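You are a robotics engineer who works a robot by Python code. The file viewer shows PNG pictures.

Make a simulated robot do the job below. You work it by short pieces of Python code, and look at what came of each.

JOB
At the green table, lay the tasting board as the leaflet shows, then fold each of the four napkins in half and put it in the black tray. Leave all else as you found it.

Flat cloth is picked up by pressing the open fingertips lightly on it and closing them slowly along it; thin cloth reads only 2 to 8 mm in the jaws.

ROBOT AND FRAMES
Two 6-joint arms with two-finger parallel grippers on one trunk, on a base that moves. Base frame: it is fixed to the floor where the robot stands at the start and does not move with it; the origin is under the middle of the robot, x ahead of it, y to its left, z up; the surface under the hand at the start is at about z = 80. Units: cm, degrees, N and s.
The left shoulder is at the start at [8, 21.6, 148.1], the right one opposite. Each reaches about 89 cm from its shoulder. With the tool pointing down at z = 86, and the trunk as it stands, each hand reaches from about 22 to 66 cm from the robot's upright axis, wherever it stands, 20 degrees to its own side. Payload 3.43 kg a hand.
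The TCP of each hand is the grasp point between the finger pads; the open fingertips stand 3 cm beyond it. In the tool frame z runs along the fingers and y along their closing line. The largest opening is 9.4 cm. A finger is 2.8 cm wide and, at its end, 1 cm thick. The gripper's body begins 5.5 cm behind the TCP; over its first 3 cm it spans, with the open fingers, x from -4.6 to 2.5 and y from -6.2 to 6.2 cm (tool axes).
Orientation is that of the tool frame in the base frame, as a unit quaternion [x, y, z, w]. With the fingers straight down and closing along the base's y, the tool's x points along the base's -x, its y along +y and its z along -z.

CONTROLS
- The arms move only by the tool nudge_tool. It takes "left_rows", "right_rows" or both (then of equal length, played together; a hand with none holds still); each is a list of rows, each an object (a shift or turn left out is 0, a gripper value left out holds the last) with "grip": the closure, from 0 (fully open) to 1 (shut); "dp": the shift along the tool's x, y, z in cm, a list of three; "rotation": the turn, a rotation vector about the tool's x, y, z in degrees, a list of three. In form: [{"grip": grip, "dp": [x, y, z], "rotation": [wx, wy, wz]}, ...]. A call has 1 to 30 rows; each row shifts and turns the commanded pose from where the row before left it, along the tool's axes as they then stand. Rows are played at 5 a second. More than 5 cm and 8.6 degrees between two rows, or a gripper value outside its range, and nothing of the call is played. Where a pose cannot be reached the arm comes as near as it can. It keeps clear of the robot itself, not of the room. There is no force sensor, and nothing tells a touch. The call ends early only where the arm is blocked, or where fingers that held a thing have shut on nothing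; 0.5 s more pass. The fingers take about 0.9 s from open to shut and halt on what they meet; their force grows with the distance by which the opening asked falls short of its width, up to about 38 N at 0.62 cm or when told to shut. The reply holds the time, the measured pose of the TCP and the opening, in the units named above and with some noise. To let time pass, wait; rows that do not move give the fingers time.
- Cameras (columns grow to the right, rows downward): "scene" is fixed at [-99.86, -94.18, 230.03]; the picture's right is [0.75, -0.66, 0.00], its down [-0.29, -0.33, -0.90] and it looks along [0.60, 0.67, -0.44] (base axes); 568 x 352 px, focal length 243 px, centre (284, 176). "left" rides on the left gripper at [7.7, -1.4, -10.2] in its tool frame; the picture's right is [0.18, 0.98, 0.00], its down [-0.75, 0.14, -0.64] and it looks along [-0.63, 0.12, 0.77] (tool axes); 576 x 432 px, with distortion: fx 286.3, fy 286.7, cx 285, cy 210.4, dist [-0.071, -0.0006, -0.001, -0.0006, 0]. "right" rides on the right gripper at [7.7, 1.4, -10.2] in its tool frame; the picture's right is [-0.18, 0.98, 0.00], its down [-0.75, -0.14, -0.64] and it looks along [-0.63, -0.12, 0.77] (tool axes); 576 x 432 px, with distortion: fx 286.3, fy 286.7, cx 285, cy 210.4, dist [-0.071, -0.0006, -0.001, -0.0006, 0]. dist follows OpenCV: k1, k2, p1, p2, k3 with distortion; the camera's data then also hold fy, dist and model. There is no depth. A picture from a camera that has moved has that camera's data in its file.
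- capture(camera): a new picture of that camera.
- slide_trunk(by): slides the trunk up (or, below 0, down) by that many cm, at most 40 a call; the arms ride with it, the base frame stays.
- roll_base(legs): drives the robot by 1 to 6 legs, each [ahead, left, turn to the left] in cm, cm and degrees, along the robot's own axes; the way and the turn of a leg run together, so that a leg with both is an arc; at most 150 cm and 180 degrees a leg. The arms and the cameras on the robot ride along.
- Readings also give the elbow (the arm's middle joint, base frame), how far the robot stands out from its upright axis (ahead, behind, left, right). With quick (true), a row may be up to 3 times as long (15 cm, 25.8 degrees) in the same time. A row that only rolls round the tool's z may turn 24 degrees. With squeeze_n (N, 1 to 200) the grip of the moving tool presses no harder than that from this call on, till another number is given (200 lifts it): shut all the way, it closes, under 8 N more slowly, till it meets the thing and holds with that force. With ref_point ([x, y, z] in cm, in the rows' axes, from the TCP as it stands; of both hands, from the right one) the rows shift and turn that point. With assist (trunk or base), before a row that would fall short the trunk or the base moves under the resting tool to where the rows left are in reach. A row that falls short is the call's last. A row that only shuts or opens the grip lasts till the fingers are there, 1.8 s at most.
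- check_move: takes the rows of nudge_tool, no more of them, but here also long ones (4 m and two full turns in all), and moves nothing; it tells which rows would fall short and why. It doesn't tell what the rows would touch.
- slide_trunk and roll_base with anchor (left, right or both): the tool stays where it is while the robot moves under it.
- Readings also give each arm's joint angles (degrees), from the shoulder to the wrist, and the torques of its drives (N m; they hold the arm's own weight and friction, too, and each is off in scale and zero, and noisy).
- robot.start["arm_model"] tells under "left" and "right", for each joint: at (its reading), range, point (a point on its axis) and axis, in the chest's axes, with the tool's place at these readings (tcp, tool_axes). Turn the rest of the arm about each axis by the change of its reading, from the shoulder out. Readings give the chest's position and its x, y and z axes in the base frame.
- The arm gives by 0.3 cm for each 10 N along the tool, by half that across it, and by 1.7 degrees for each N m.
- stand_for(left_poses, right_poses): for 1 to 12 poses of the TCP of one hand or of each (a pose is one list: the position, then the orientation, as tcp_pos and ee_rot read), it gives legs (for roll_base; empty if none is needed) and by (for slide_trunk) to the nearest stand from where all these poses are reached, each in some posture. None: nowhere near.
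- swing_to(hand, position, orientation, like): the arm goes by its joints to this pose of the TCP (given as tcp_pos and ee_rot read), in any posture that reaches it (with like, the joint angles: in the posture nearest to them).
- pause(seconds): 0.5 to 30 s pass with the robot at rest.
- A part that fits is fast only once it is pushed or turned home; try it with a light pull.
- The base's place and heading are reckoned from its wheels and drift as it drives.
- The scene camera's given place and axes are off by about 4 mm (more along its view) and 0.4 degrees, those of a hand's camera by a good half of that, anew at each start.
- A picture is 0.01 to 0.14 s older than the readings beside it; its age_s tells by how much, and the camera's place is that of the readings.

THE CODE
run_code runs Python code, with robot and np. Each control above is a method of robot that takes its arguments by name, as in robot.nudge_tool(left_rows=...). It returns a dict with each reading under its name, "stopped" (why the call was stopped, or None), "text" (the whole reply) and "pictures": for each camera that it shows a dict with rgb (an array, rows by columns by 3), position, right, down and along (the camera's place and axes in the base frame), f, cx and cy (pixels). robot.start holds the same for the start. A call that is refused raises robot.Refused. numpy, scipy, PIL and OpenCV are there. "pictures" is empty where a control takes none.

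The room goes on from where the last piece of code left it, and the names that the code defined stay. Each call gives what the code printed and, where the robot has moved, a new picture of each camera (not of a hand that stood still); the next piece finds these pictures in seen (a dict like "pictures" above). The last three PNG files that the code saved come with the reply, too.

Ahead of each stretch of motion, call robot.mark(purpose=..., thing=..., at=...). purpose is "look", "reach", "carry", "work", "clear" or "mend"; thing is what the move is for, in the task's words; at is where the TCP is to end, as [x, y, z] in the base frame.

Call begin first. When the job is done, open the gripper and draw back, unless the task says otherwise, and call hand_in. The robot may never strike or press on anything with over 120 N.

Request:
begin()

```text
The code runs in /workdir/runs/start0.
t: 0.0
left_tcp_pos: [46.0, -2.66, 95.66]
left_ee_rot: [0.001, 1.0, 0.0, 0.0]
left_finger_gap: 9.41
left_joint angles: [-32.5, 15.3, 0.0, 85.0, 0.0, -100.4, 32.5]
left_joint torques: [-0.3, 12.56, -0.08, 7.18, 0.01, -0.19, 0.1]
left_elbow: [19.1, 14.5, 114.1]
right_tcp_pos: [36.38, -39.3, 100.83]
right_ee_rot: [-0.002, 1.0, -0.001, 0.0]
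right_finger_gap: 9.41
right_joint angles: [32.0, -1.2, 0.0, 115.3, -0.1, -114.0, -32.2]
right_joint torques: [-0.61, 7.15, -0.41, 6.89, -0.01, -0.06, -0.08]
right_elbow: [10.5, -23.1, 111.8]
trunk travel left (down, up): [-81.2, 2.8]
robot x, y, heading: [0.46, -0.28, -0.2]
stands out: [51.0, 33.0, 31.0, 46.0]
chest position: [0.03, -0.01, 148.08]
chest axes: [[1.0, 0.0, -0.0002], [0.0, 1.0, 0.0001], [0.0002, -0.0001, 1.0]]
at 0 s; pictures: scene, right, left
```

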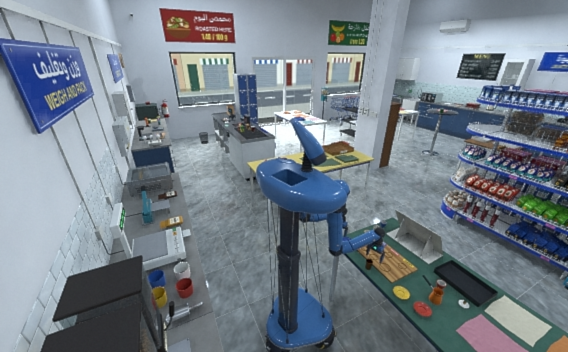

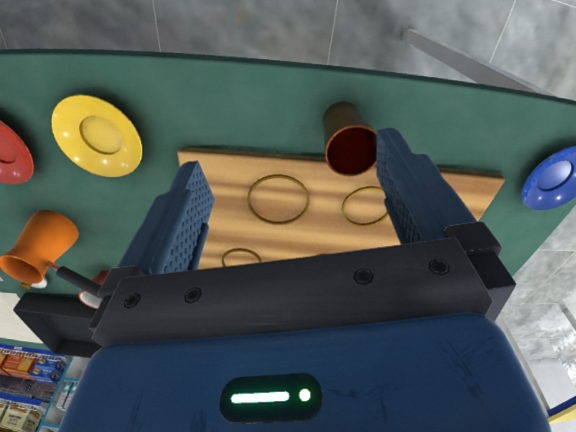

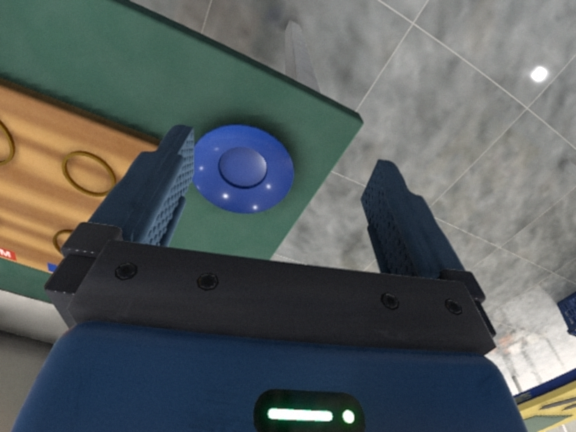

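```python
from PIL import Image
import cv2, json
S=robot.start
print(S.keys())
print(S['text'] if 'text' in S else '')
print(S['arm_model'])
for k,v in S['pictures'].items():
    print(k,{a:(b if a!='rgb' else b.shape) for a,b in v.items()})
def up(img,name,box=None,s=3):
    a=img
    if box: a=img[box[1]:box[3],box[0]:box[2]]
    a=cv2.resize(a,None,fx=s,fy=s,interpolation=cv2.INTER_CUBIC)
    Image.fromarray(a).save(name)
sc=S['pictures']['scene']['rgb']
up(sc,'a.png',(320,190,568,352),5)
up(sc,'b.png',None,2.5)
```

```text
dict_keys(['stopped', 'text', 't', 'left_tcp_pos', 'left_ee_rot', 'left_finger_gap', 'left_joint angles', 'left_joint torques', 'left_elbow', 'right_tcp_pos', 'right_ee_rot', 'right_finger_gap', 'right_joint angles', 'right_joint torques', 'right_elbow', 'trunk travel left (down, up)', 'robot x, y, heading', 'stands out', 'chest position', 'chest axes', 'pictures', 'arm_model'])
t: 0.0
left_tcp_pos: [46.0, -2.66, 95.66]
left_ee_rot: [0.001, 1.0, 0.0, 0.0]
left_finger_gap: 9.41
left_joint angles: [-32.5, 15.3, 0.0, 85.0, 0.0, -100.4, 32.5]
left_joint torques: [-0.3, 12.56, -0.08, 7.18, 0.01, -0.19, 0.1]
left_elbow: [19.1, 14.5, 114.1]
right_tcp_pos: [36.38, -39.3, 100.83]
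right_ee_rot: [-0.002, 1.0, -0.001, 0.0]
right_finger_gap: 9.41
right_joint angles: [32.0, -1.2, 0.0, 115.3, -0.1, -114.0, -32.2]
right_joint torques: [-0.61, 7.15, -0.41, 6.89, -0.01, -0.06, -0.08]
right_elbow: [10.5, -23.1, 111.8]
trunk travel left (down, up): [-81.2, 2.8]
robot x, y, heading: [0.46, -0.28, -0.2]
stands out: [51.0, 33.0, 31.0, 46.0]
chest position: [0.03, -0.01, 148.08]
chest axes: [[1.0, 0.0, -0.0002], [0.0, 1.0, 0.0001], [0.0002, -0.0001, 1.0]]
{'left': {'at': [-32.52, 15.32, 0.0, 85.03, 0.02, -100.37, 32.46], 'range': [[-107.0, 107.0], [-66.0, 124.0], [0.0, 0.0], [2.0, 147.0], [-164.0, 164.0], [-115.0, 115.0], [-172.0, 172.0]], 'point': [[7.97, 21.58, 10.21], [7.97, 21.57, 0.02], [10.4, 20.03, -10.47], [19.07, 14.5, -33.95], [28.06, 8.77, -35.77], [45.97, -2.65, -31.88], [45.97, -2.65, -38.88]], 'axis': [[-0.0002, 0.0001, 1.0], [-0.5375, -0.8432, 0.0], [0.0, 0.0, 0.0], [-0.5375, -0.8432, 0.0], [-0.8295, 0.5288, -0.1798], [-0.5376, -0.8432, 0.0003], [0.0003, 0.0002, 1.0]], 'slides': [False, False, False, False, False, False, False], 'tcp': [45.96, -2.65, -52.38], 'tool_axes': [[-1.0, 0.0011, 0.0003], [0.0011, 1.0, -0.0002], [-0.0003, -0.0002, -1.0]]}, 'right': {'at': [31.98, -1.22, 0.0, 115.28, -0.06, -114.02, -32.23], 'range': [[-107.0, 107.0], [-66.0, 124.0], [0.0, 0.0], [2.0, 147.0], [-164.0, 164.0], [-115.0, 115.0], [-172.0, 172.0]], 'point': [[7.97, -21.55, 10.21], [7.97, -21.55, 0.02], [7.78, -21.43, -10.85], [10.46, -23.11, -36.29], [19.62, -28.82, -35.52], [36.34, -39.26, -26.72], [36.34, -39.27, -33.72]], 'axis': [[0.0002, -0.0001, -1.0], [-0.5296, -0.8482, 0.0], [0.0, 0.0, 0.0], [-0.5296, -0.8482, 0.0], [0.7745, -0.4836, 0.4078], [-0.53, -0.848, 0.0009], [0.0003, -0.0013, -1.0]], 'slides': [False, False, False, False, False, False, False],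 'tcp': [36.35, -39.29, -47.22], 'tool_axes': [[-1.0, -0.004, -0.0003], [-0.004, 1.0, -0.0013], [0.0003, -0.0013, -1.0]]}}
scene {'position': array([-99.86, -94.18, 230.03]), 'right': array([ 0.7475, -0.6642,  0.    ]), 'down': array([-0.2937, -0.3305, -0.8969]), 'along': array([ 0.5958,  0.6705, -0.4422]), 'f': 243.4, 'cx': 284.0, 'cy': 176.0, 'age_s': 0.034, 'rgb': (352, 568, 3)}
right {'position': array([ 28.71, -37.97, 110.98]), 'right': array([ 1.793e-01,  9.838e-01, -5.000e-04]), 'down': array([ 0.7552, -0.1372,  0.6409]), 'along': array([ 0.6304, -0.1154, -0.7676]), 'f': 286.3, 'cx': 285.0, 'cy': 210.4, 'fy': 286.7, 'dist': array([-0.071 , -0.0006, -0.001 , -0.0006,  0.    ]), 'model': 'radial', 'age_s': 0.033, 'rgb': (432, 576, 3)}
left {'position': array([ 38.33,  -3.93, 105.89]), 'right': array([-0.184 ,  0.9829,  0.0011]), 'down': array([0.7549, 0.1407, 0.6405]), 'along': array([ 0.6294,  0.1187, -0.768 ]), 'f': 286.3, 'cx': 285.0, 'cy': 210.4, 'fy': 286.7, 'dist': array([-0.071 , -0.0006, -0.001 , -0.0006,  0.    ]), 'model': 'radial', 'age_s': 0.025, 'rgb': (432, 576, 3)}
at 0 s; pictures: a.png, b.png
```

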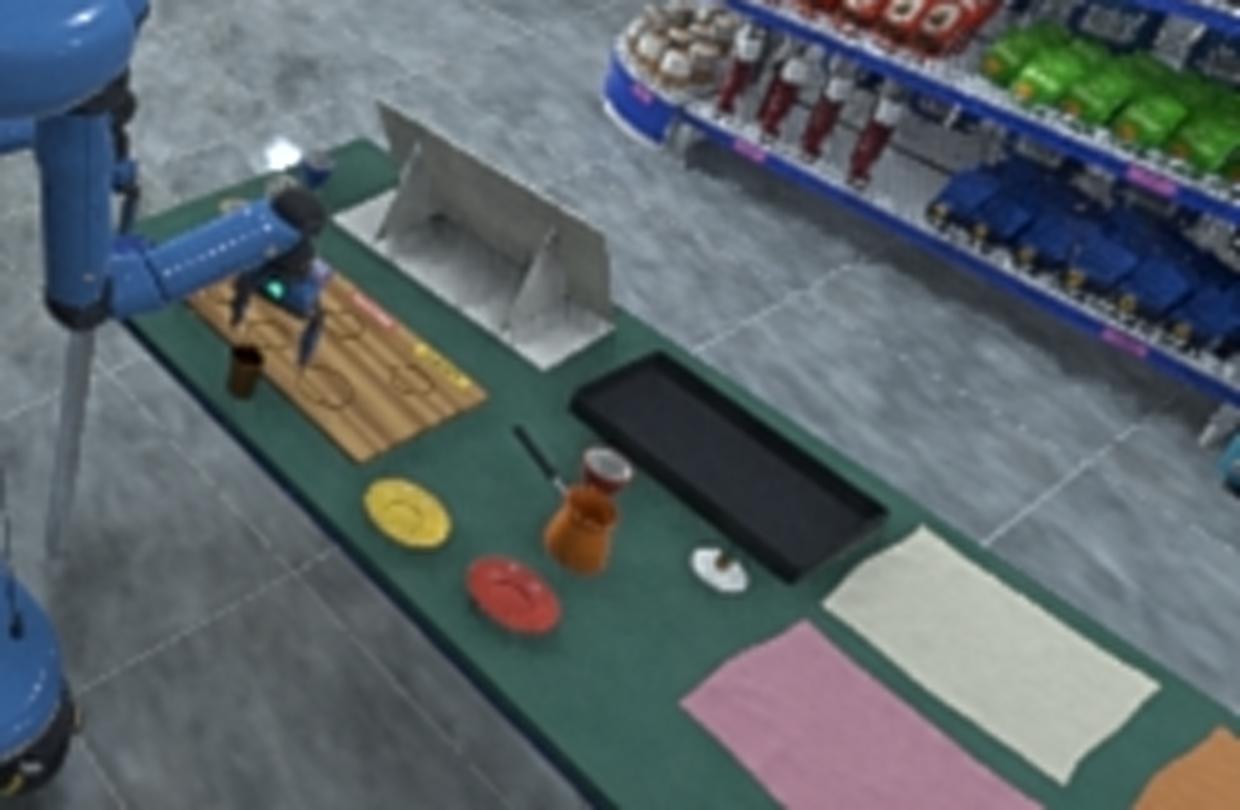

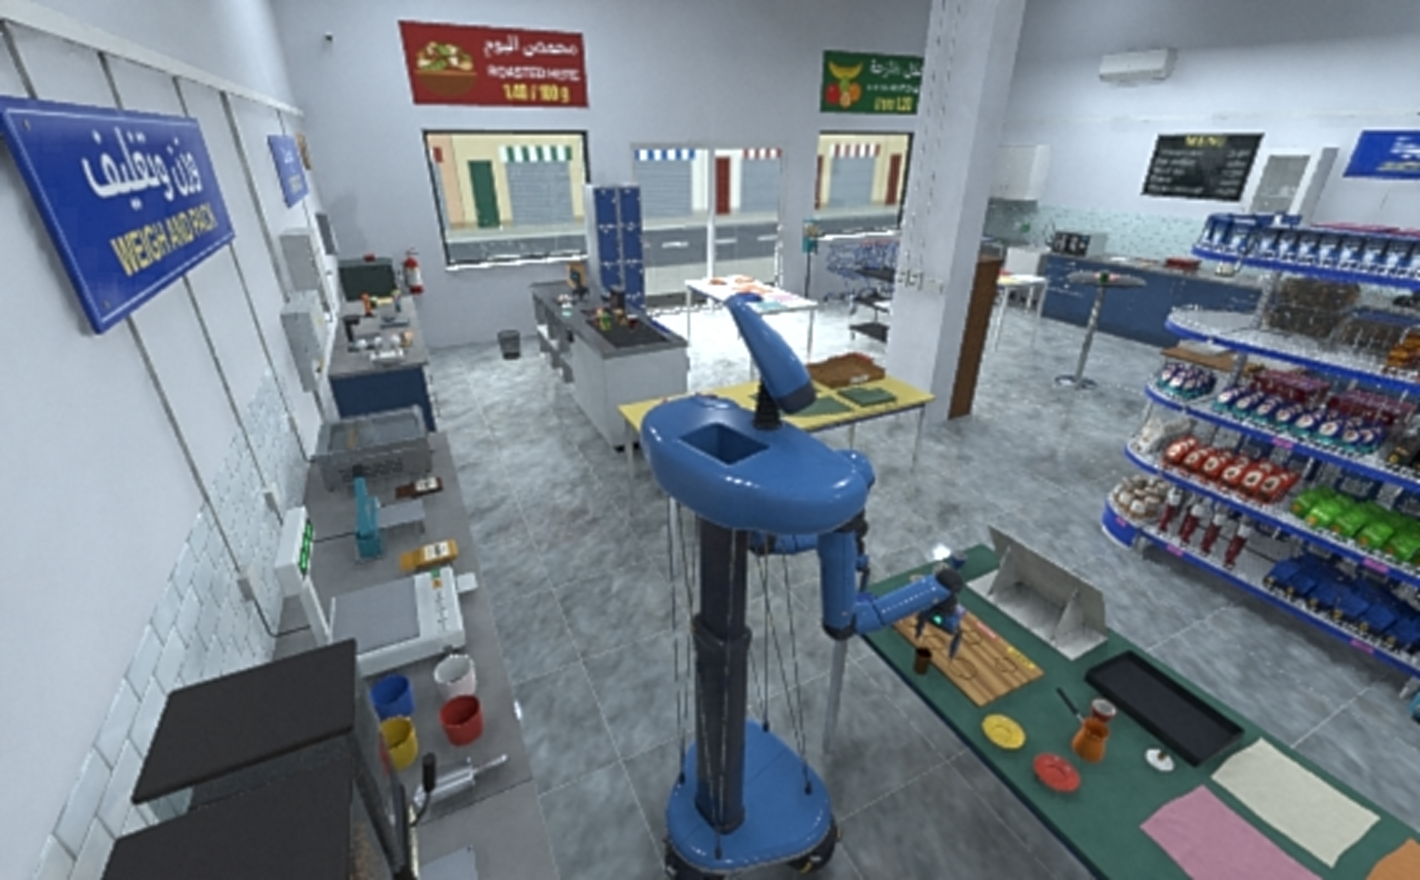

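```python
from scipy.spatial.transform import Rotation as Rot
np.set_printoptions(precision=2,suppress=True,linewidth=160)
def Kof(c):
    return np.array([[c['f'],0,c['cx']],[0,c.get('fy',c['f']),c['cy']],[0,0,1.]]), np.array(c.get('dist',np.zeros(5)),float)
def ray(c,uv):
    K,d=Kof(c)
    p=cv2.undistortPointsIter(np.array(uv,float).reshape(-1,1,2),K,d,None,None,(3,50,1e-9)).reshape(-1,2)
    r=p[:,:1]*c['right']+p[:,1:]*c['down']+c['along']
    return r
def bp(c,uv,z=80.):
    r=ray(c,uv); t=(z-c['position'][2])/r[:,2]
    o=c['position']+r*t[:,None]
    return o if len(o)>1 else o[0]
def proj(c,P):
    K,d=Kof(c)
    P=np.array(P,float).reshape(-1,3)-c['position']
    Q=np.c_[P@c['right'],P@c['down'],P@c['along']]
    uv,_=cv2.projectPoints(Q,np.zeros(3),np.zeros(3),K,d)
    uv=uv.reshape(-1,2); uv[Q[:,2]<=0.01]=-1e4
    return uv
def ortho(c,x0,x1,y0,y1,z=80.,s=8,grid=10,name=None):
    # picture: up=+x, right=-y
    xs=np.arange(x1,x0,-1/s); ys=np.arange(y1,y0,-1/s)
    X,Y=np.meshgrid(xs,ys,indexing='ij')
    P=np.stack([X,Y,np.full_like(X,z)],-1).reshape(-1,3)-c['position']
    Q=np.c_[P@c['right'],P@c['down'],P@c['along']]
    K,d=Kof(c)
    a=Q[:,0]/Q[:,2]; b=Q[:,1]/Q[:,2]; r2=a*a+b*b
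    k=1+d[0]*r2+d[1]*r2*r2
    u=K[0,0]*(a*k+2*d[2]*a*b+d[3]*(r2+2*a*a))+K[0,2]; v=K[1,1]*(b*k+d[2]*(r2+2*b*b)+2*d[3]*a*b)+K[1,2]
    bad=(Q[:,2]<=0.01)|((r2>3.5)&(d[0]!=0)); u[bad]=-100; v[bad]=-100
    im=cv2.remap(c['rgb'],u.reshape(X.shape).astype('f4'),v.reshape(X.shape).astype('f4'),cv2.INTER_CUBIC)
    im=np.ascontiguousarray(im)
    if grid:
        ov=im.copy()
        for x in np.arange(np.ceil(x0/grid)*grid,x1,grid):
            r=int(round((x1-x)*s)); cv2.line(ov,(0,r),(im.shape[1],r),(255,255,255),1)
        for y in np.arange(np.ceil(y0/grid)*grid,y1,grid):
            q=int(round((y1-y)*s)); cv2.line(ov,(q,0),(q,im.shape[0]),(255,255,255),1)
        im=cv2.addWeighted(ov,0.3,im,0.7,0)
        for x in np.arange(np.ceil(x0/grid)*grid,x1,grid):
            r=int(round((x1-x)*s)); cv2.putText(im,'%g'%x,(2,r-2),0,0.45,(255,255,0),1)
        for y in np.arange(np.ceil(y0/grid)*grid,y1,grid):
            q=int(round((y1-y)*s)); cv2.putText(im,'%g'%y,(q+2,12),0,0.45,(0,255,255),1)
    if name: Image.fromarray(im).save(name)
    return im
P0=S['pictures']
ortho(P0['scene'],10,110,-170,20,s=7,name='a.png')
ortho(P0['right'],10,110,-110,20,s=10,name='b.png')
ortho(P0['left'],10,110,-70,40,s=10,name='c.png');
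```

```text
at 0 s; pictures: a.png, b.png, c.png
```

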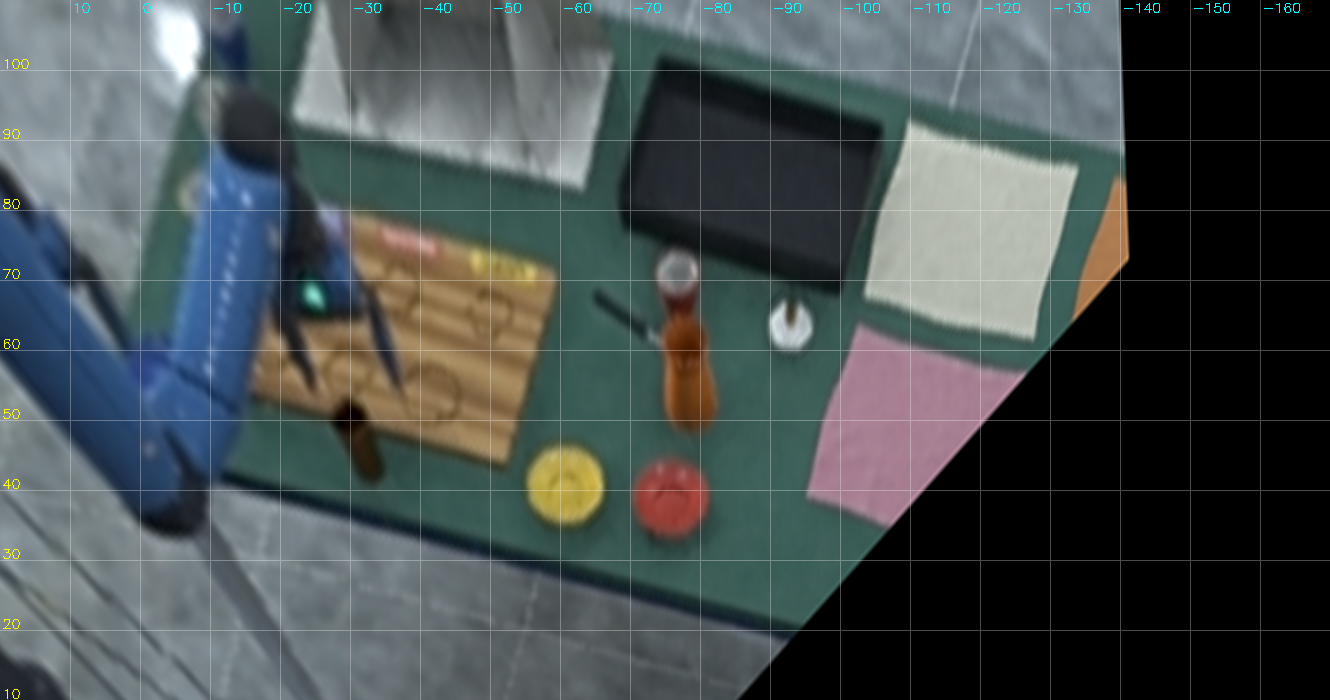

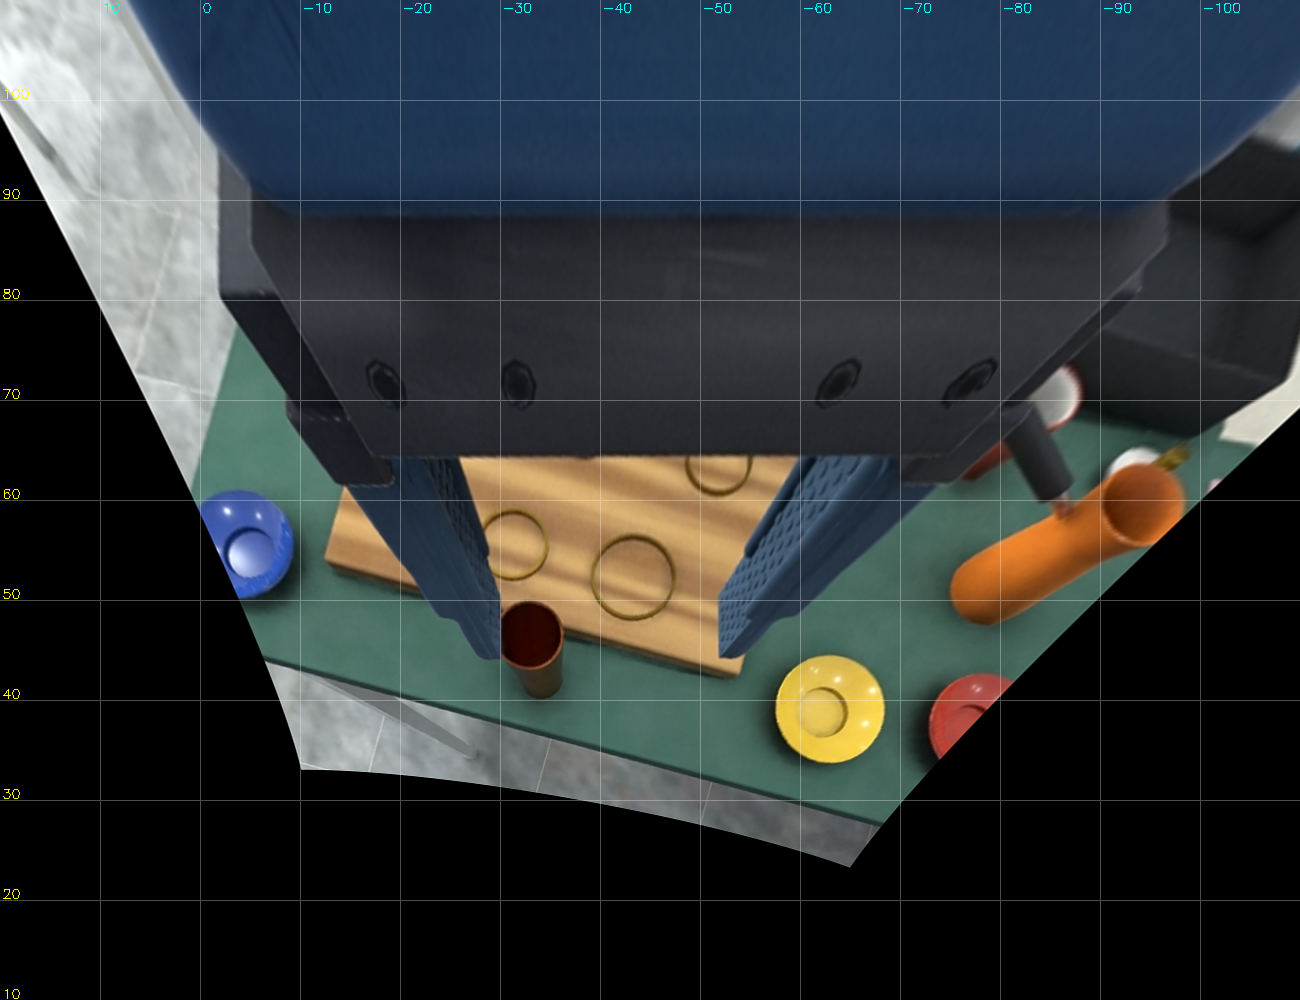

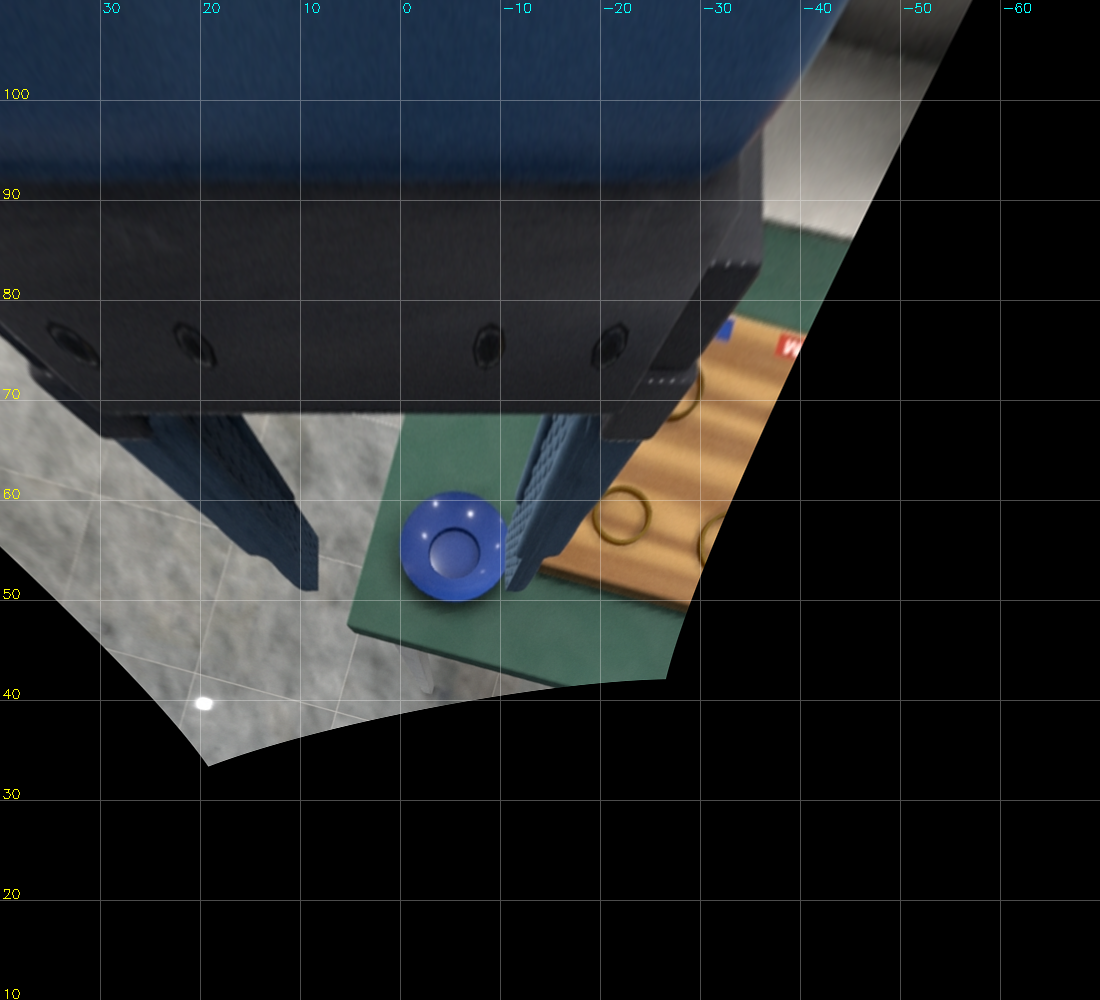

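```python
c=P0['scene']
ortho(c,-100,350,-200,250,z=0,s=2.5,grid=50,name='a.png')
ortho(c,-100,350,-200,250,z=80,s=2.5,grid=50,name='b.png')
caps=[robot.capture(camera='scene')['pictures']['scene']['rgb'].astype(float) for i in range(8)]
av=np.mean(caps,0).astype('u1')
up(av,'c.png',(335,195,465,285),10)
def z5(u,v): return (320+(u+.5)/5-.5,190+(v+.5)/5-.5)
print(bp(c,[z5(335,218),z5(545,370),z5(612,325),z5(362,138),z5(1240,712),z5(640,322)]))
```

```text
[[  93.57  -22.3    80.  ]
 [  83.35  -63.4    80.  ]
 [ 102.31  -66.99   80.  ]
 [ 121.84  -13.4    80.  ]
 [  88.74 -140.68   80.  ]
 [ 106.61  -69.89   80.  ]]
at 0 s; pictures: a.png, b.png, c.png
```

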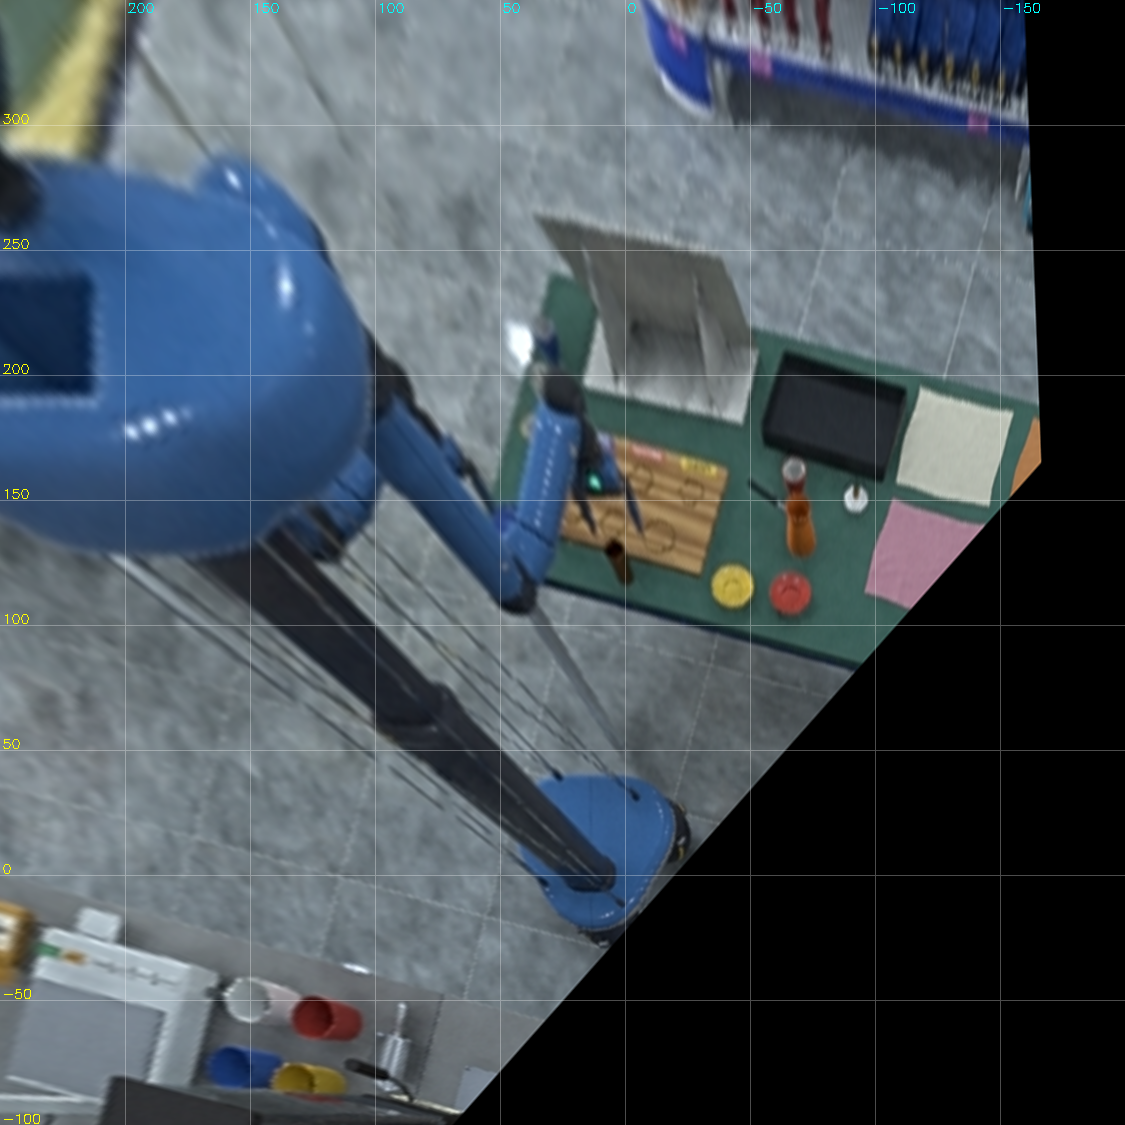

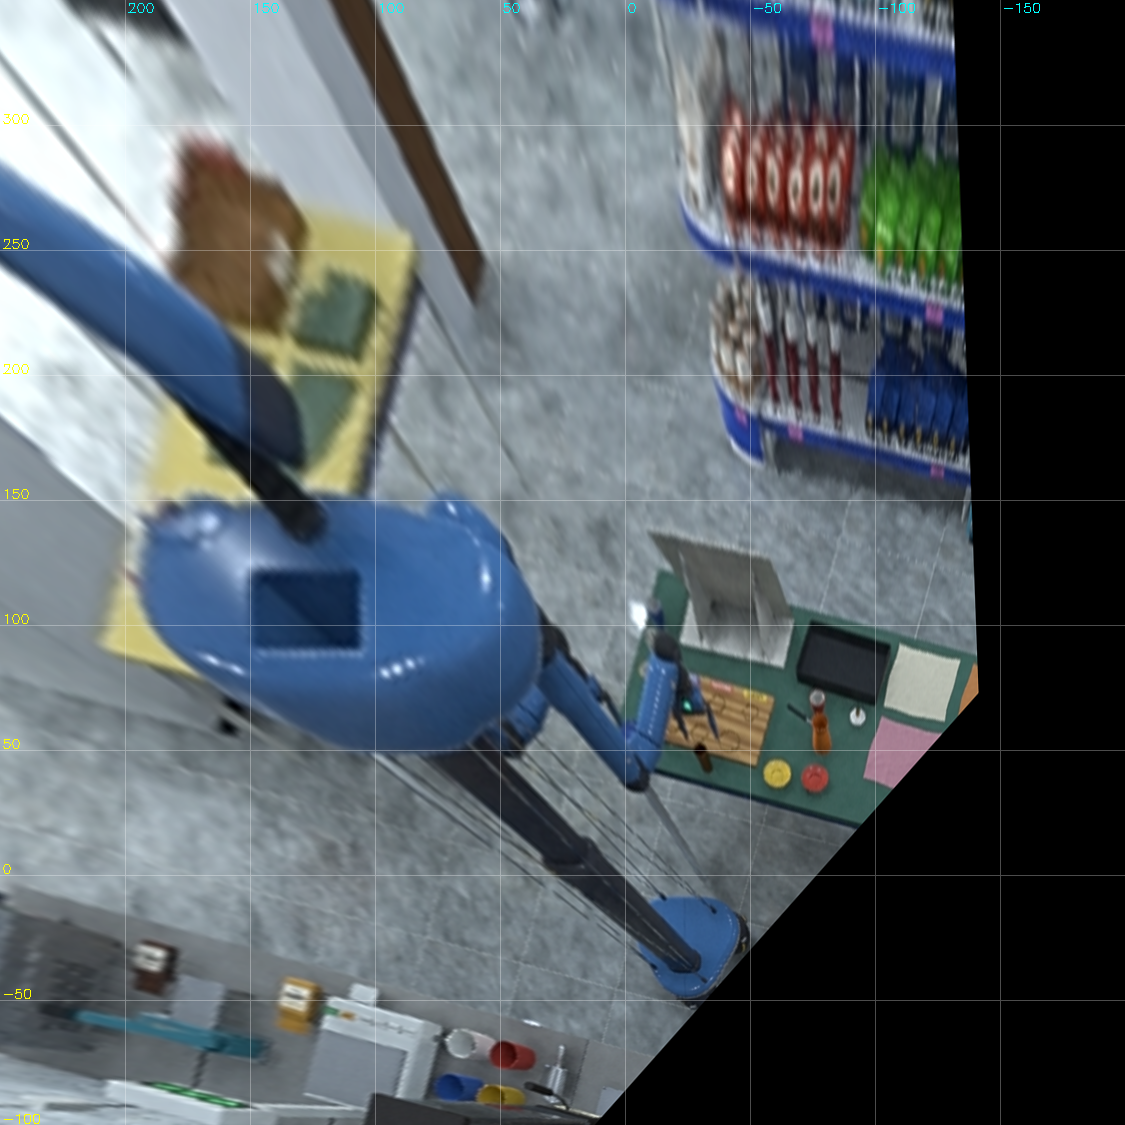

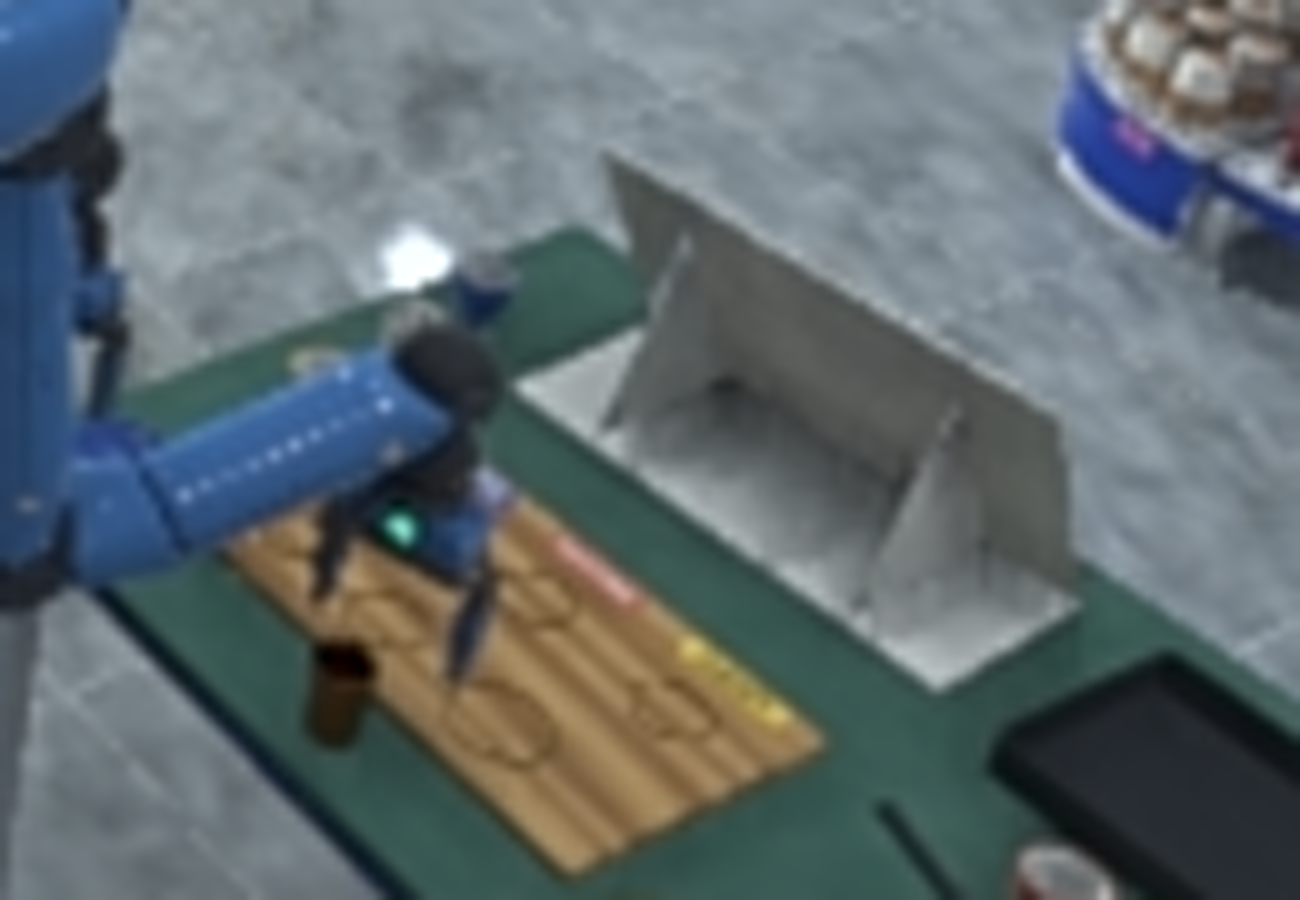

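```python
from scipy.spatial.transform import Slerp
from scipy.optimize import least_squares
AM=S['arm_model']
ST=dict(S)
def upd(r):
    global ST
    for k,v in r.items():
        if k not in('pictures','text'): ST[k]=v
    return r
def pose(h): return np.array(ST[h+'_tcp_pos'],float), Rot.from_quat(ST[h+'_ee_rot'])
DOWN=Rot.from_quat([0,1,0,0])
def ori(yaw=0,pitch=0,spin=0):
    # yaw: heading of the hand; pitch: fingers lean toward that heading; spin: about the fingers (as yaw)
    return Rot.from_euler('z',yaw,degrees=True)*Rot.from_euler('y',-pitch,degrees=True)*Rot.from_euler('z',spin,degrees=True)*DOWN
def fk(h,q,pts=False):
    m=AM[h]; R=np.eye(3); t=np.zeros(3); J=[]
    for i in range(7):
        a=np.array(m['axis'][i]); p=np.array(m['point'][i]); J.append(R@p+t)
        if np.linalg.norm(a)<.5: continue
        Ri=Rot.from_rotvec(a/np.linalg.norm(a)*np.radians(q[i]-m['at'][i])).as_matrix()
        t=R@(p-Ri@p)+t; R=R@Ri
    T=np.array(m['tool_axes']).T
    if pts: return np.array(J+[R@np.array(m['tcp'])+t])
    return R@np.array(m['tcp'])+t, R@T
IDX=[0,1,3,4,5,6]
def chest(): 
    A=np.array(ST['chest axes']); return np.array(ST['chest position']), np.degrees(np.arctan2(A[0][1],A[0][0]))
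def ik(h,p,R,ch=None,q0=None):
    cp,hd=ch if ch is not None else chest()
    C=Rot.from_euler('z',hd,degrees=True)
    pl=C.inv().apply(np.array(p,float)-cp); Rl=(C.inv()*R).as_matrix()
    q0=np.array(ST[h+'_joint angles'] if q0 is None else q0,float)
    rg=np.array(AM[h]['range'])[IDX]
    def f(x):
        q=np.zeros(7); q[IDX]=x; a,b=fk(h,q)
        return np.r_[a-pl,20*Rot.from_matrix(b@Rl.T).as_rotvec()]
    s=least_squares(f,np.clip(q0[IDX],rg[:,0]+.1,rg[:,1]-.1),bounds=(rg[:,0],rg[:,1]),max_nfev=60)
    q=np.zeros(7); q[IDX]=s.x
    return q,round(float(np.linalg.norm(s.fun)),2)
def path(p0,R0,wps,v=4.2,w=7.5,rnd=4.,ease=True):
    # wps: list of (p,R); corners rounded; returns list of (p,R) per row
    Ps=[np.array(p0,float)]+[np.array(a[0],float) for a in wps]; Rs=[R0]
    for a in wps: Rs.append(a[1] if a[1] is not None else Rs[-1])
    L=[max(np.linalg.norm(Ps[i+1]-Ps[i]),np.degrees((Rs[i].inv()*Rs[i+1]).magnitude())*v/w,1e-3) for i in range(len(wps))]
    s=np.r_[0,np.cumsum(L)]; sl=Slerp(s,Rot.concatenate(Rs)); Ps=np.array(Ps)
    lin=lambda t:np.array([np.interp(t,s,Ps[:,k]) for k in range(3)])
    def at(t):
        for i in range(1,len(s)-1):
            r=min(rnd,L[i-1]*.45,L[i]*.45)
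            if r>0 and abs(t-s[i])<r:
                k=(t-s[i]+r)/(2*r); return (1-k)**2*lin(s[i]-r)+2*k*(1-k)*Ps[i]+k*k*lin(s[i]+r)
        return lin(t)
    return s,at,sl
def prof(n,ease=True):
    wv=np.ones(n)
    if ease and n>=3:
        e=[.35,.7] if n>=6 else [.55]
        for i,x in enumerate(e): wv[i]=x; wv[-1-i]=x
    return np.cumsum(wv)/wv.sum(), wv.sum()
def nrows(Ltot,v,ease=True):
    n=1
    while prof(n,ease)[1]*v<Ltot: n+=1
    return n
def torows(p0,R0,seq,grips=None):
    rows=[]; p=np.array(p0,float); R=R0
    for i,(a,b) in enumerate(seq):
        r={'dp':[float(x) for x in R.inv().apply(a-p)],'rotation':[float(x) for x in (R.inv()*b).as_rotvec(degrees=True)]}
        if grips is not None and grips[i] is not None: r['grip']=float(np.clip(grips[i],0,1))
        rows.append(r); p=a; R=b
    return rows
GR={'left':0.,'right':0.}
CMD={'left':None,'right':None}
def cur(h): return CMD[h] if CMD[h] is not None else pose(h)
def plan(spec,v=4.2,w=7.5,rnd=4.,grip=None,ease=True,gspan=(0,.7)):
    pl={}; n=1
    for h,wps in spec.items():
        p0,R0=cur(h); pl[h]=(p0,R0)+path(p0,R0,wps,v,w,rnd); n=max(n,nrows(pl[h][2][-1],v,ease))
    fr,_=prof(n,ease); out={}; seqs={}
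    for h,(p0,R0,s,at,sl) in pl.items():
        ts=np.clip(fr*s[-1],0,s[-1]); seq=[(at(t),sl(t)) for t in ts]; g=None
        if grip and h in grip:
            g=[GR[h]+(grip[h]-GR[h])*np.clip((f-gspan[0])/(gspan[1]-gspan[0]),0,1) for f in fr]
        out[h]=torows(p0,R0,seq,g); seqs[h]=seq
    return out,seqs
def brief(r):
    print('t',r.get('t'),'stopped',r.get('stopped'))
    for h in('left','right'):
        print(' ',h,ST[h+'_tcp_pos'],ST[h+'_ee_rot'],'gap',ST[h+'_finger_gap'],'q',ST[h+'_joint angles'])
    print('  base',ST['robot x, y, heading'],'chest',ST['chest position'],'out',ST['stands out'])
def check(spec,**k):
    rows,seqs=plan(spec,**k)
    for h in rows: print(h,len(rows[h]),'rows')
    r=robot.check_move(**{h+'_rows':x[:30] for h,x in rows.items()}); print(r['text'])
def move(spec,v=4.2,w=7.5,rnd=4.,grip=None,ease=True,gspan=(0,.7),keep=False,quiet=False,**kw):
    rows,seqs=plan(spec,v,w,rnd,grip,ease,gspan); n=len(next(iter(rows.values())))
    for i in range(0,n,30):
        r=upd(robot.nudge_tool(**{h+'_rows':x[i:i+30] for h,x in rows.items()},**kw))
        if r['stopped']: break
    for h in rows:
        if grip and h in grip: GR[h]=grip[h]
        CMD[h]=seqs[h][-1] if (keep and not r['stopped']) else None
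    if r['stopped']: print(r['text'])
    elif not quiet: brief(r)
    return r
TH=-15.3; TO=np.array([47.6,5.3,0]); TR=Rot.from_euler('z',TH,degrees=True)
def T2B(p): return TR.apply(np.array(p,float))+TO
def B2T(p): return TR.inv().apply(np.array(p,float)-TO)
print(B2T([[0,0,0],[93.57,-22.3,80],[83.35,-63.4,80],[102.31,-66.99,80],[121.84,-13.4,80],[88.74,-140.68,80]]))
def z10(u,v): return (335+(u+.5)/10-.5,195+(v+.5)/10-.5)
for z in (95,100,105,110): print(z,B2T(bp(c,[z10(605,150),z10(1058,418)],z)))
print(B2T(bp(c,[z10(485,310),z10(415,325),z10(320,365)],80)))
for h in('left','right'):
    J=fk(h,ST[h+'_joint angles'],True); print(np.linalg.norm(J[3]-J[1]),np.linalg.norm(J[5]-J[3]))
print(ik('right',[46,-32,122],ori(-15,25)), ik('left',[48,8,120],ori(-15,25)))
check({'right':[([46,-32,122],ori(-15,25))],'left':[([48,8,120],ori(-15,25))]})
```

```text
[[ -44.51  -17.67    0.  ]
 [  51.62  -14.49   80.  ]
 [  52.61  -56.83   80.  ]
 [  71.85  -55.29   80.  ]
 [  76.54    1.55   80.  ]
 [  78.2  -129.95   80.  ]]
95 [[ 70.07  -4.32  95.  ]
 [ 71.93 -49.35  95.  ]]
100 [[ 63.18  -9.16 100.  ]
 [ 64.97 -52.52 100.  ]]
105 [[ 56.29 -13.99 105.  ]
 [ 58.01 -55.69 105.  ]]
110 [[ 49.4  -18.82 110.  ]
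 [ 51.06 -58.85 110.  ]]
[[57.53 -4.51 80.  ]
 [49.58 -3.2  80.  ]
 [36.91 -3.7  80.  ]]
36.43014960166923 31.969006951675215
36.42869473368488 31.971578003352608
(array([  15.47,    7.87,    0.  ,  139.88,    0.24, -115.  ,   -0.29]), 3.19) (array([ -19.74,   11.65,    0.  ,  132.61,   -2.34, -115.  ,    3.15]), 1.78)
right 9 rows
left 9 rows
left hand would fall short: row 7, 8 (row 7: joint 5 at its end (1 is at the shoulder); short by 3.9 cm and 4.0 degrees; no clear posture reaches the last pose from here; it does with the base -7.1 cm ahead and 7.1 to the left; it does with the tool turned by [7.0, -13.0, 4.0] degrees about the base axes; with assist the robot looks for a place from which the rows are in reach)
right hand would fall short: row 2, 3, 4, 5, 6, 7, 9 (row 2: joint 5 at its end (1 is at the shoulder); short by 1.2 cm and 1.0 degrees; no clear posture reaches the last pose from here; it does with the base -14.1 cm ahead and 14.1 to the left; it does with the tool turned by [7.0, -13.0, 4.0] degrees about the base axes; with assist the robot looks for a place from which the rows are in reach)
at 0 s; pictures: scene
```

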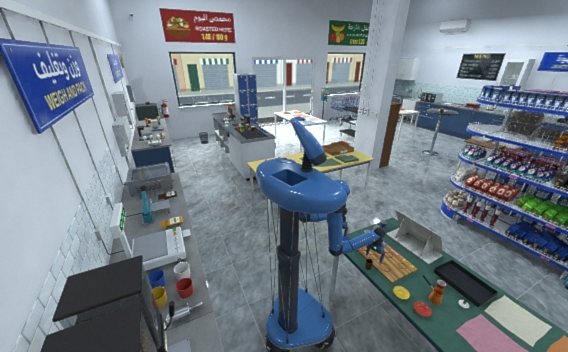

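```python
for p,pt in [([54,-36,114],20),([56,-36,118],25),([58,-36,116],18),([52,-36,118],32)]:
    print('R',p,pt,ik('right',p,ori(-15,pt)))
for p,pt in [([56,6,112],20),([58,6,116],25),([54,8,118],32)]:
    print('L',p,pt,ik('left',p,ori(-15,pt)))
# reading pose from the far left corner
for bx,by,hd in [(85,40,-90),(95,36,-100),(100,30,-110)]:
    b=T2B([bx,by,148.08])
    for tp,yaw,pt in [([104,-22,108],-165,40),([102,-26,108],-170,40),([100,-30,106],-180,40),([105,-18,110],-160,45)]:
        print((bx,by,hd),tp,ik('left',T2B(tp),ori(yaw+TH,pt),(b,hd+TH)))
```

```text
R [54, -36, 114] 20 (array([  17.84,   18.51,    0.  ,  113.16,    1.05, -111.7 ,   -2.28]), 0.0)
R [56, -36, 118] 25 (array([  17.1 ,   22.09,    0.  ,  114.82,    0.96, -111.93,   -1.54]), 0.0)
R [58, -36, 116] 18 (array([  16.26,   26.38,    0.  ,  104.98,    0.43, -113.38,   -1.02]), 0.0)
R [52, -36, 118] 32 (array([  19.14,   13.34,    0.  ,  126.02,    2.3 , -107.43,   -2.82]), 0.0)
L [56, 6, 112] 20 (array([ -18.45,   19.82,    0.  ,  106.85,   -1.23, -106.71,    2.89]), 0.0)
L [58, 6, 116] 25 (array([ -17.75,   22.97,    0.  ,  108.8 ,   -1.22, -106.8 ,    2.14]), 0.0)
L [54, 8, 118] 32 (array([ -16.86,   15.4 ,    0.  ,  122.87,   -1.02, -106.3 ,    1.29]), 0.0)
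(85, 40, -90) [104, -22, 108] (array([  11.33,   27.83,    0.  ,   79.49,   40.78, -100.89,  -75.96]), 0.0)
(85, 40, -90) [102, -26, 108] (array([  8.56,  36.4 ,   0.  ,  64.86,  40.41, -97.7 , -81.62]), 0.0)
(85, 40, -90) [100, -30, 106] (array([  6.07,  53.67,   0.  ,  28.64,  39.75, -87.99, -99.57]), 0.0)
(85, 40, -90) [105, -18, 110] (array([  14.95,   20.21,    0.  ,   93.02,   46.24, -102.82,  -69.84]), 0.0)
(95, 36, -100) [104, -22, 108] (array([  12.47,   14.37,    0.  ,  100.11,   39.73, -100.99,  -64.83]), 0.0)
(95, 36, -100) [102, -26, 108] (array([ 10.12,  22.14,   0.  ,  88.58,  39.96, -99.68, -69.18]), 0.0)
(95, 36, -100) [100, -30, 106] (array([  8.21,  32.35,   0.  ,  68.3 ,  40.33, -97.01, -81.76]), 0.0)
(95, 36, -100) [105, -18, 110] (array([  15.72,    6.79,    0.  ,  111.8 ,   44.21, -100.68,  -59.99]), 0.0)
(100, 30, -110) [104, -22, 108] (array([  18.59,    0.48,    0.  ,  117.86,   39.03, -101.77,  -59.59]), 0.0)
(100, 30, -110) [102, -26, 108] (array([  16.2 ,    8.25,    0.  ,  108.4 ,   39.64, -101.94,  -62.51]), 0.0)
(100, 30, -110) [100, -30, 106] (array([  14.46,   17.05,    0.  ,   92.55,   40.74, -101.46,  -73.08]), 0.0)
(100, 30, -110) [105, -18, 110] (array([ 22.17,  -7.59,   0.  , 127.86,  43.07, -99.77, -56.53]), 0.0)
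at 0 s; pictures: none, as the robot has not moved
```

```python
robot.mark(purpose='look',thing='tasting board and leaflet',at=[58,-36,116])
r=move({'right':[([58,-36,116],ori(-15,18))],'left':[([58,6,114],ori(-15,22))]})
```

```text
t 1.3 stopped None
  left [51.16, 1.12, 103.58] [0.056, 0.995, -0.012, 0.081] gap 9.41 q [-26.4, 16.7, 0.0, 97.0, -2.4, -104.6, 19.0]
  right [42.65, -38.37, 104.98] [0.034, 0.998, -0.007, 0.048] gap 9.41 q [26.7, 5.9, 0.0, 114.7, 1.7, -115.3, -22.0]
  base [0.46, -0.28, -0.2] chest [-0.02, 0.01, 148.08] out [55.0, 33.0, 31.0, 45.0]
at 1 s; pictures: scene, right, left
```

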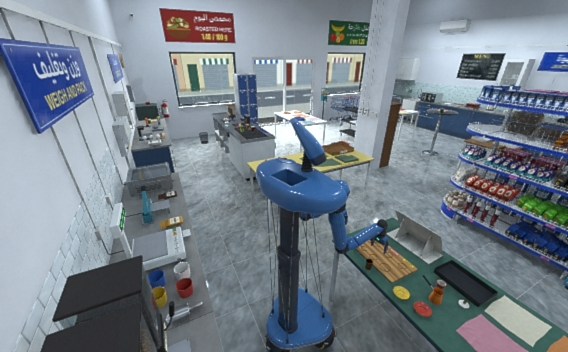

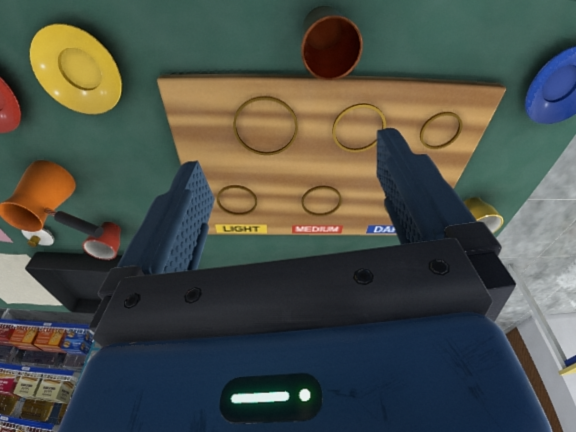

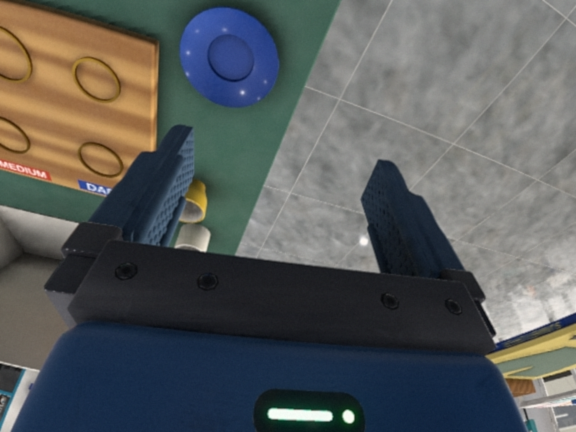

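```python
print(r['text'][:600])
PIC={'r0':P0['right'],'l0':P0['left'],'s0':P0['scene'],'r1':seen['right'],'l1':seen['left'],'s1':seen['scene']}
def ikpath(spec,ch=None,show=True,**k):
    rows,seqs=plan(spec,**k); ok=True
    for h,seq in seqs.items():
        q=ST[h+'_joint angles']; Q=[]; E=[]
        for p,R in seq:
            q,e=ik(h,p,R,ch,q); Q.append(q); E.append(e)
        Q=np.array(Q); rg=np.array(AM[h]['range']); mg=np.minimum(Q-rg[:,0],rg[:,1]-Q)[:,IDX].min(0)
        if show: print(h,len(seq),'rows maxerr',max(E),'margin',mg.round(0),'end',Q[-1].round(0))
        ok&=max(E)<.15
    return ok
_move=move
def move(spec,force=False,**k):
    pk={a:b for a,b in k.items() if a in('v','w','rnd')}
    if not ikpath(spec,**pk) and not force: raise Exception('not reachable')
    r=_move(spec,**k)
    t=r['text'].split('\n')
    extra=[x for x in t if not any(x.startswith(a) for a in('t:','left_','right_','trunk travel','robot x','stands out','chest'))]
    if extra: print('NOTE',extra)
    return r
sp={'right':[([48,-38,107],ori(-7,14)),([58,-36,116],ori(-15,20))],'left':[([58,2,114],ori(-15,24))]}
robot.mark(purpose='look',thing='tasting board and leaflet',at=[58,-36,116])
r=move(sp)
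```

```text
t: 1.3
left_tcp_pos: [51.16, 1.12, 103.58]
left_ee_rot: [0.056, 0.995, -0.012, 0.081]
left_finger_gap: 9.41
left_joint angles: [-26.4, 16.7, 0.0, 97.0, -2.4, -104.6, 19.0]
left_joint torques: [-0.12, 13.31, 0.26, 6.14, -0.2, -0.06, 0.08]
left_elbow: [20.5, 15.4, 114.5]
right_tcp_pos: [42.65, -38.37, 104.98]
right_ee_rot: [0.034, 0.998, -0.007, 0.048]
right_finger_gap: 9.41
right_joint angles: [26.7, 5.9, 0.0, 114.7, 1.7, -115.3, -22.0]
right_joint torques: [0.01, 8.79, -0.33, 7.38, 0.14, 0.12, -0.14]
right_elbow: [14.6, -24.9, 112.4]
right hand out of reach, approached as far as the arm can: r
right 7 rows maxerr 0.0 margin [ 81.  73.  33. 160.   1. 152.] end [  16.   25.    0.  106.    0. -112.   -1.]
left 7 rows maxerr 0.0 margin [ 81.  83.  43. 161.  10. 154.] end [ -23.   24.    0.  104.   -3. -104.    6.]
t 3.2 stopped None
  left [58.0, 1.91, 113.95] [0.126, 0.97, -0.025, 0.206] gap 9.41 q [-22.8, 23.7, 0.0, 103.7, -3.5, -103.5, 6.4]
  right [58.13, -36.01, 116.02] [0.13, 0.976, -0.025, 0.172] gap 9.41 q [16.2, 25.5, 0.0, 106.2, 0.2, -111.6, -0.9]
  base [0.46, -0.28, -0.2] chest [0.03, -0.0, 148.08] out [62.0, 33.0, 31.0, 42.0]
NOTE ["left joints allow a turn about the tool's z of: [170.0, -160.0]", "right joints allow a turn about the tool's z of: [170.0, -170.0]"]
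at 3 s; pictures: scene, right, left
```

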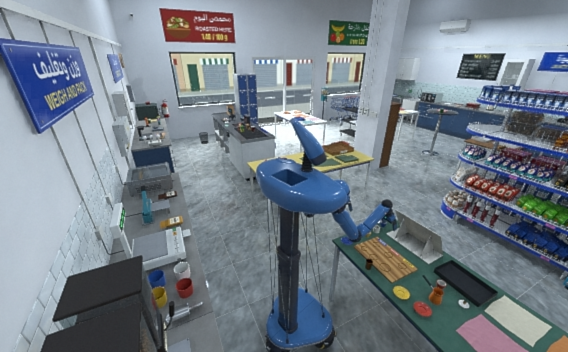

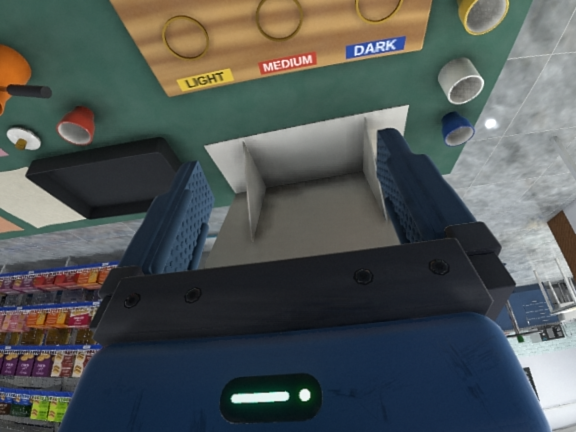

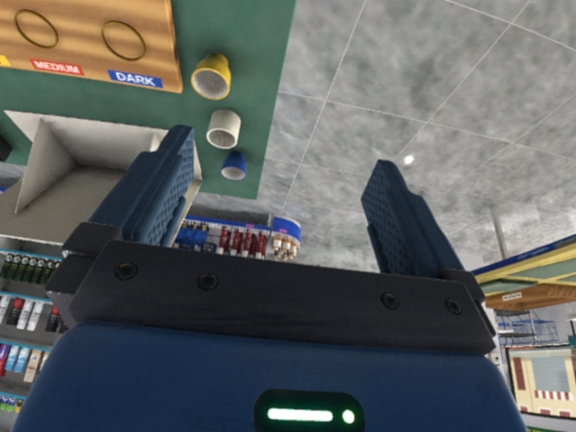

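```python
PIC.update(r2=seen['right'],l2=seen['left'],s2=seen['scene'])
def base():
    cp,hd=chest(); return np.array([cp[0],cp[1],hd])
def legto(a,b):
    # a,b: x,y,heading in base frame; constant body twist
    d=Rot.from_euler('z',-a[2],degrees=True).apply([b[0]-a[0],b[1]-a[1],0])[:2]
    th=np.radians((b[2]-a[2]+180)%360-180)
    if abs(th)>1e-4:
        d=Rot.from_euler('z',-th/2).apply([d[0],d[1],0])[:2]*(th/2)/np.sin(th/2)
    return [float(d[0]),float(d[1]),float(np.degrees(th))]
def TB(x,y,h): p=T2B([x,y,0]); return np.array([p[0],p[1],h+TH])
def drive(wps,**k):
    a=base(); legs=[]
    for b in wps: legs.append(legto(a,b)); a=b
    print('legs',np.round(legs,1))
    r=upd(robot.roll_base(legs=legs,**k)); CMD['left']=CMD['right']=None; brief(r)
    if r['stopped']: print(r['text'])
    b=base(); print('aim',np.round(wps[-1],1),'got',b,'T',B2T([b[0],b[1],0])[:2],b[2]-TH)
    return r
robot.mark(purpose='look',thing='leaflet',at=list(T2B([100,-28,108])))
r=drive([TB(0,56,-35)])
```

```text
legs [[ 32.3  82.8 -50.3]]
t 8.0 stopped None
  left [100.77, 14.25, 114.02] [0.523, 0.827, -0.109, 0.177] gap 9.41 q [-22.8, 23.6, 0.0, 103.8, -3.5, -103.7, 6.4]
  right [71.85, -10.33, 116.01] [0.528, 0.831, -0.094, 0.147] gap 9.41 q [16.2, 25.3, 0.0, 106.4, 0.3, -111.6, -1.0]
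  base [61.94, 57.5, -49.8] chest [61.85, 57.21, 148.09] out [62.0, 40.0, 36.0, 42.0]
aim [ 62.4  59.3 -50.3] got [ 61.85  57.21 -49.77] T [ 0.05 53.83] -34.46599689714557
at 8 s; pictures: scene, right, left
```

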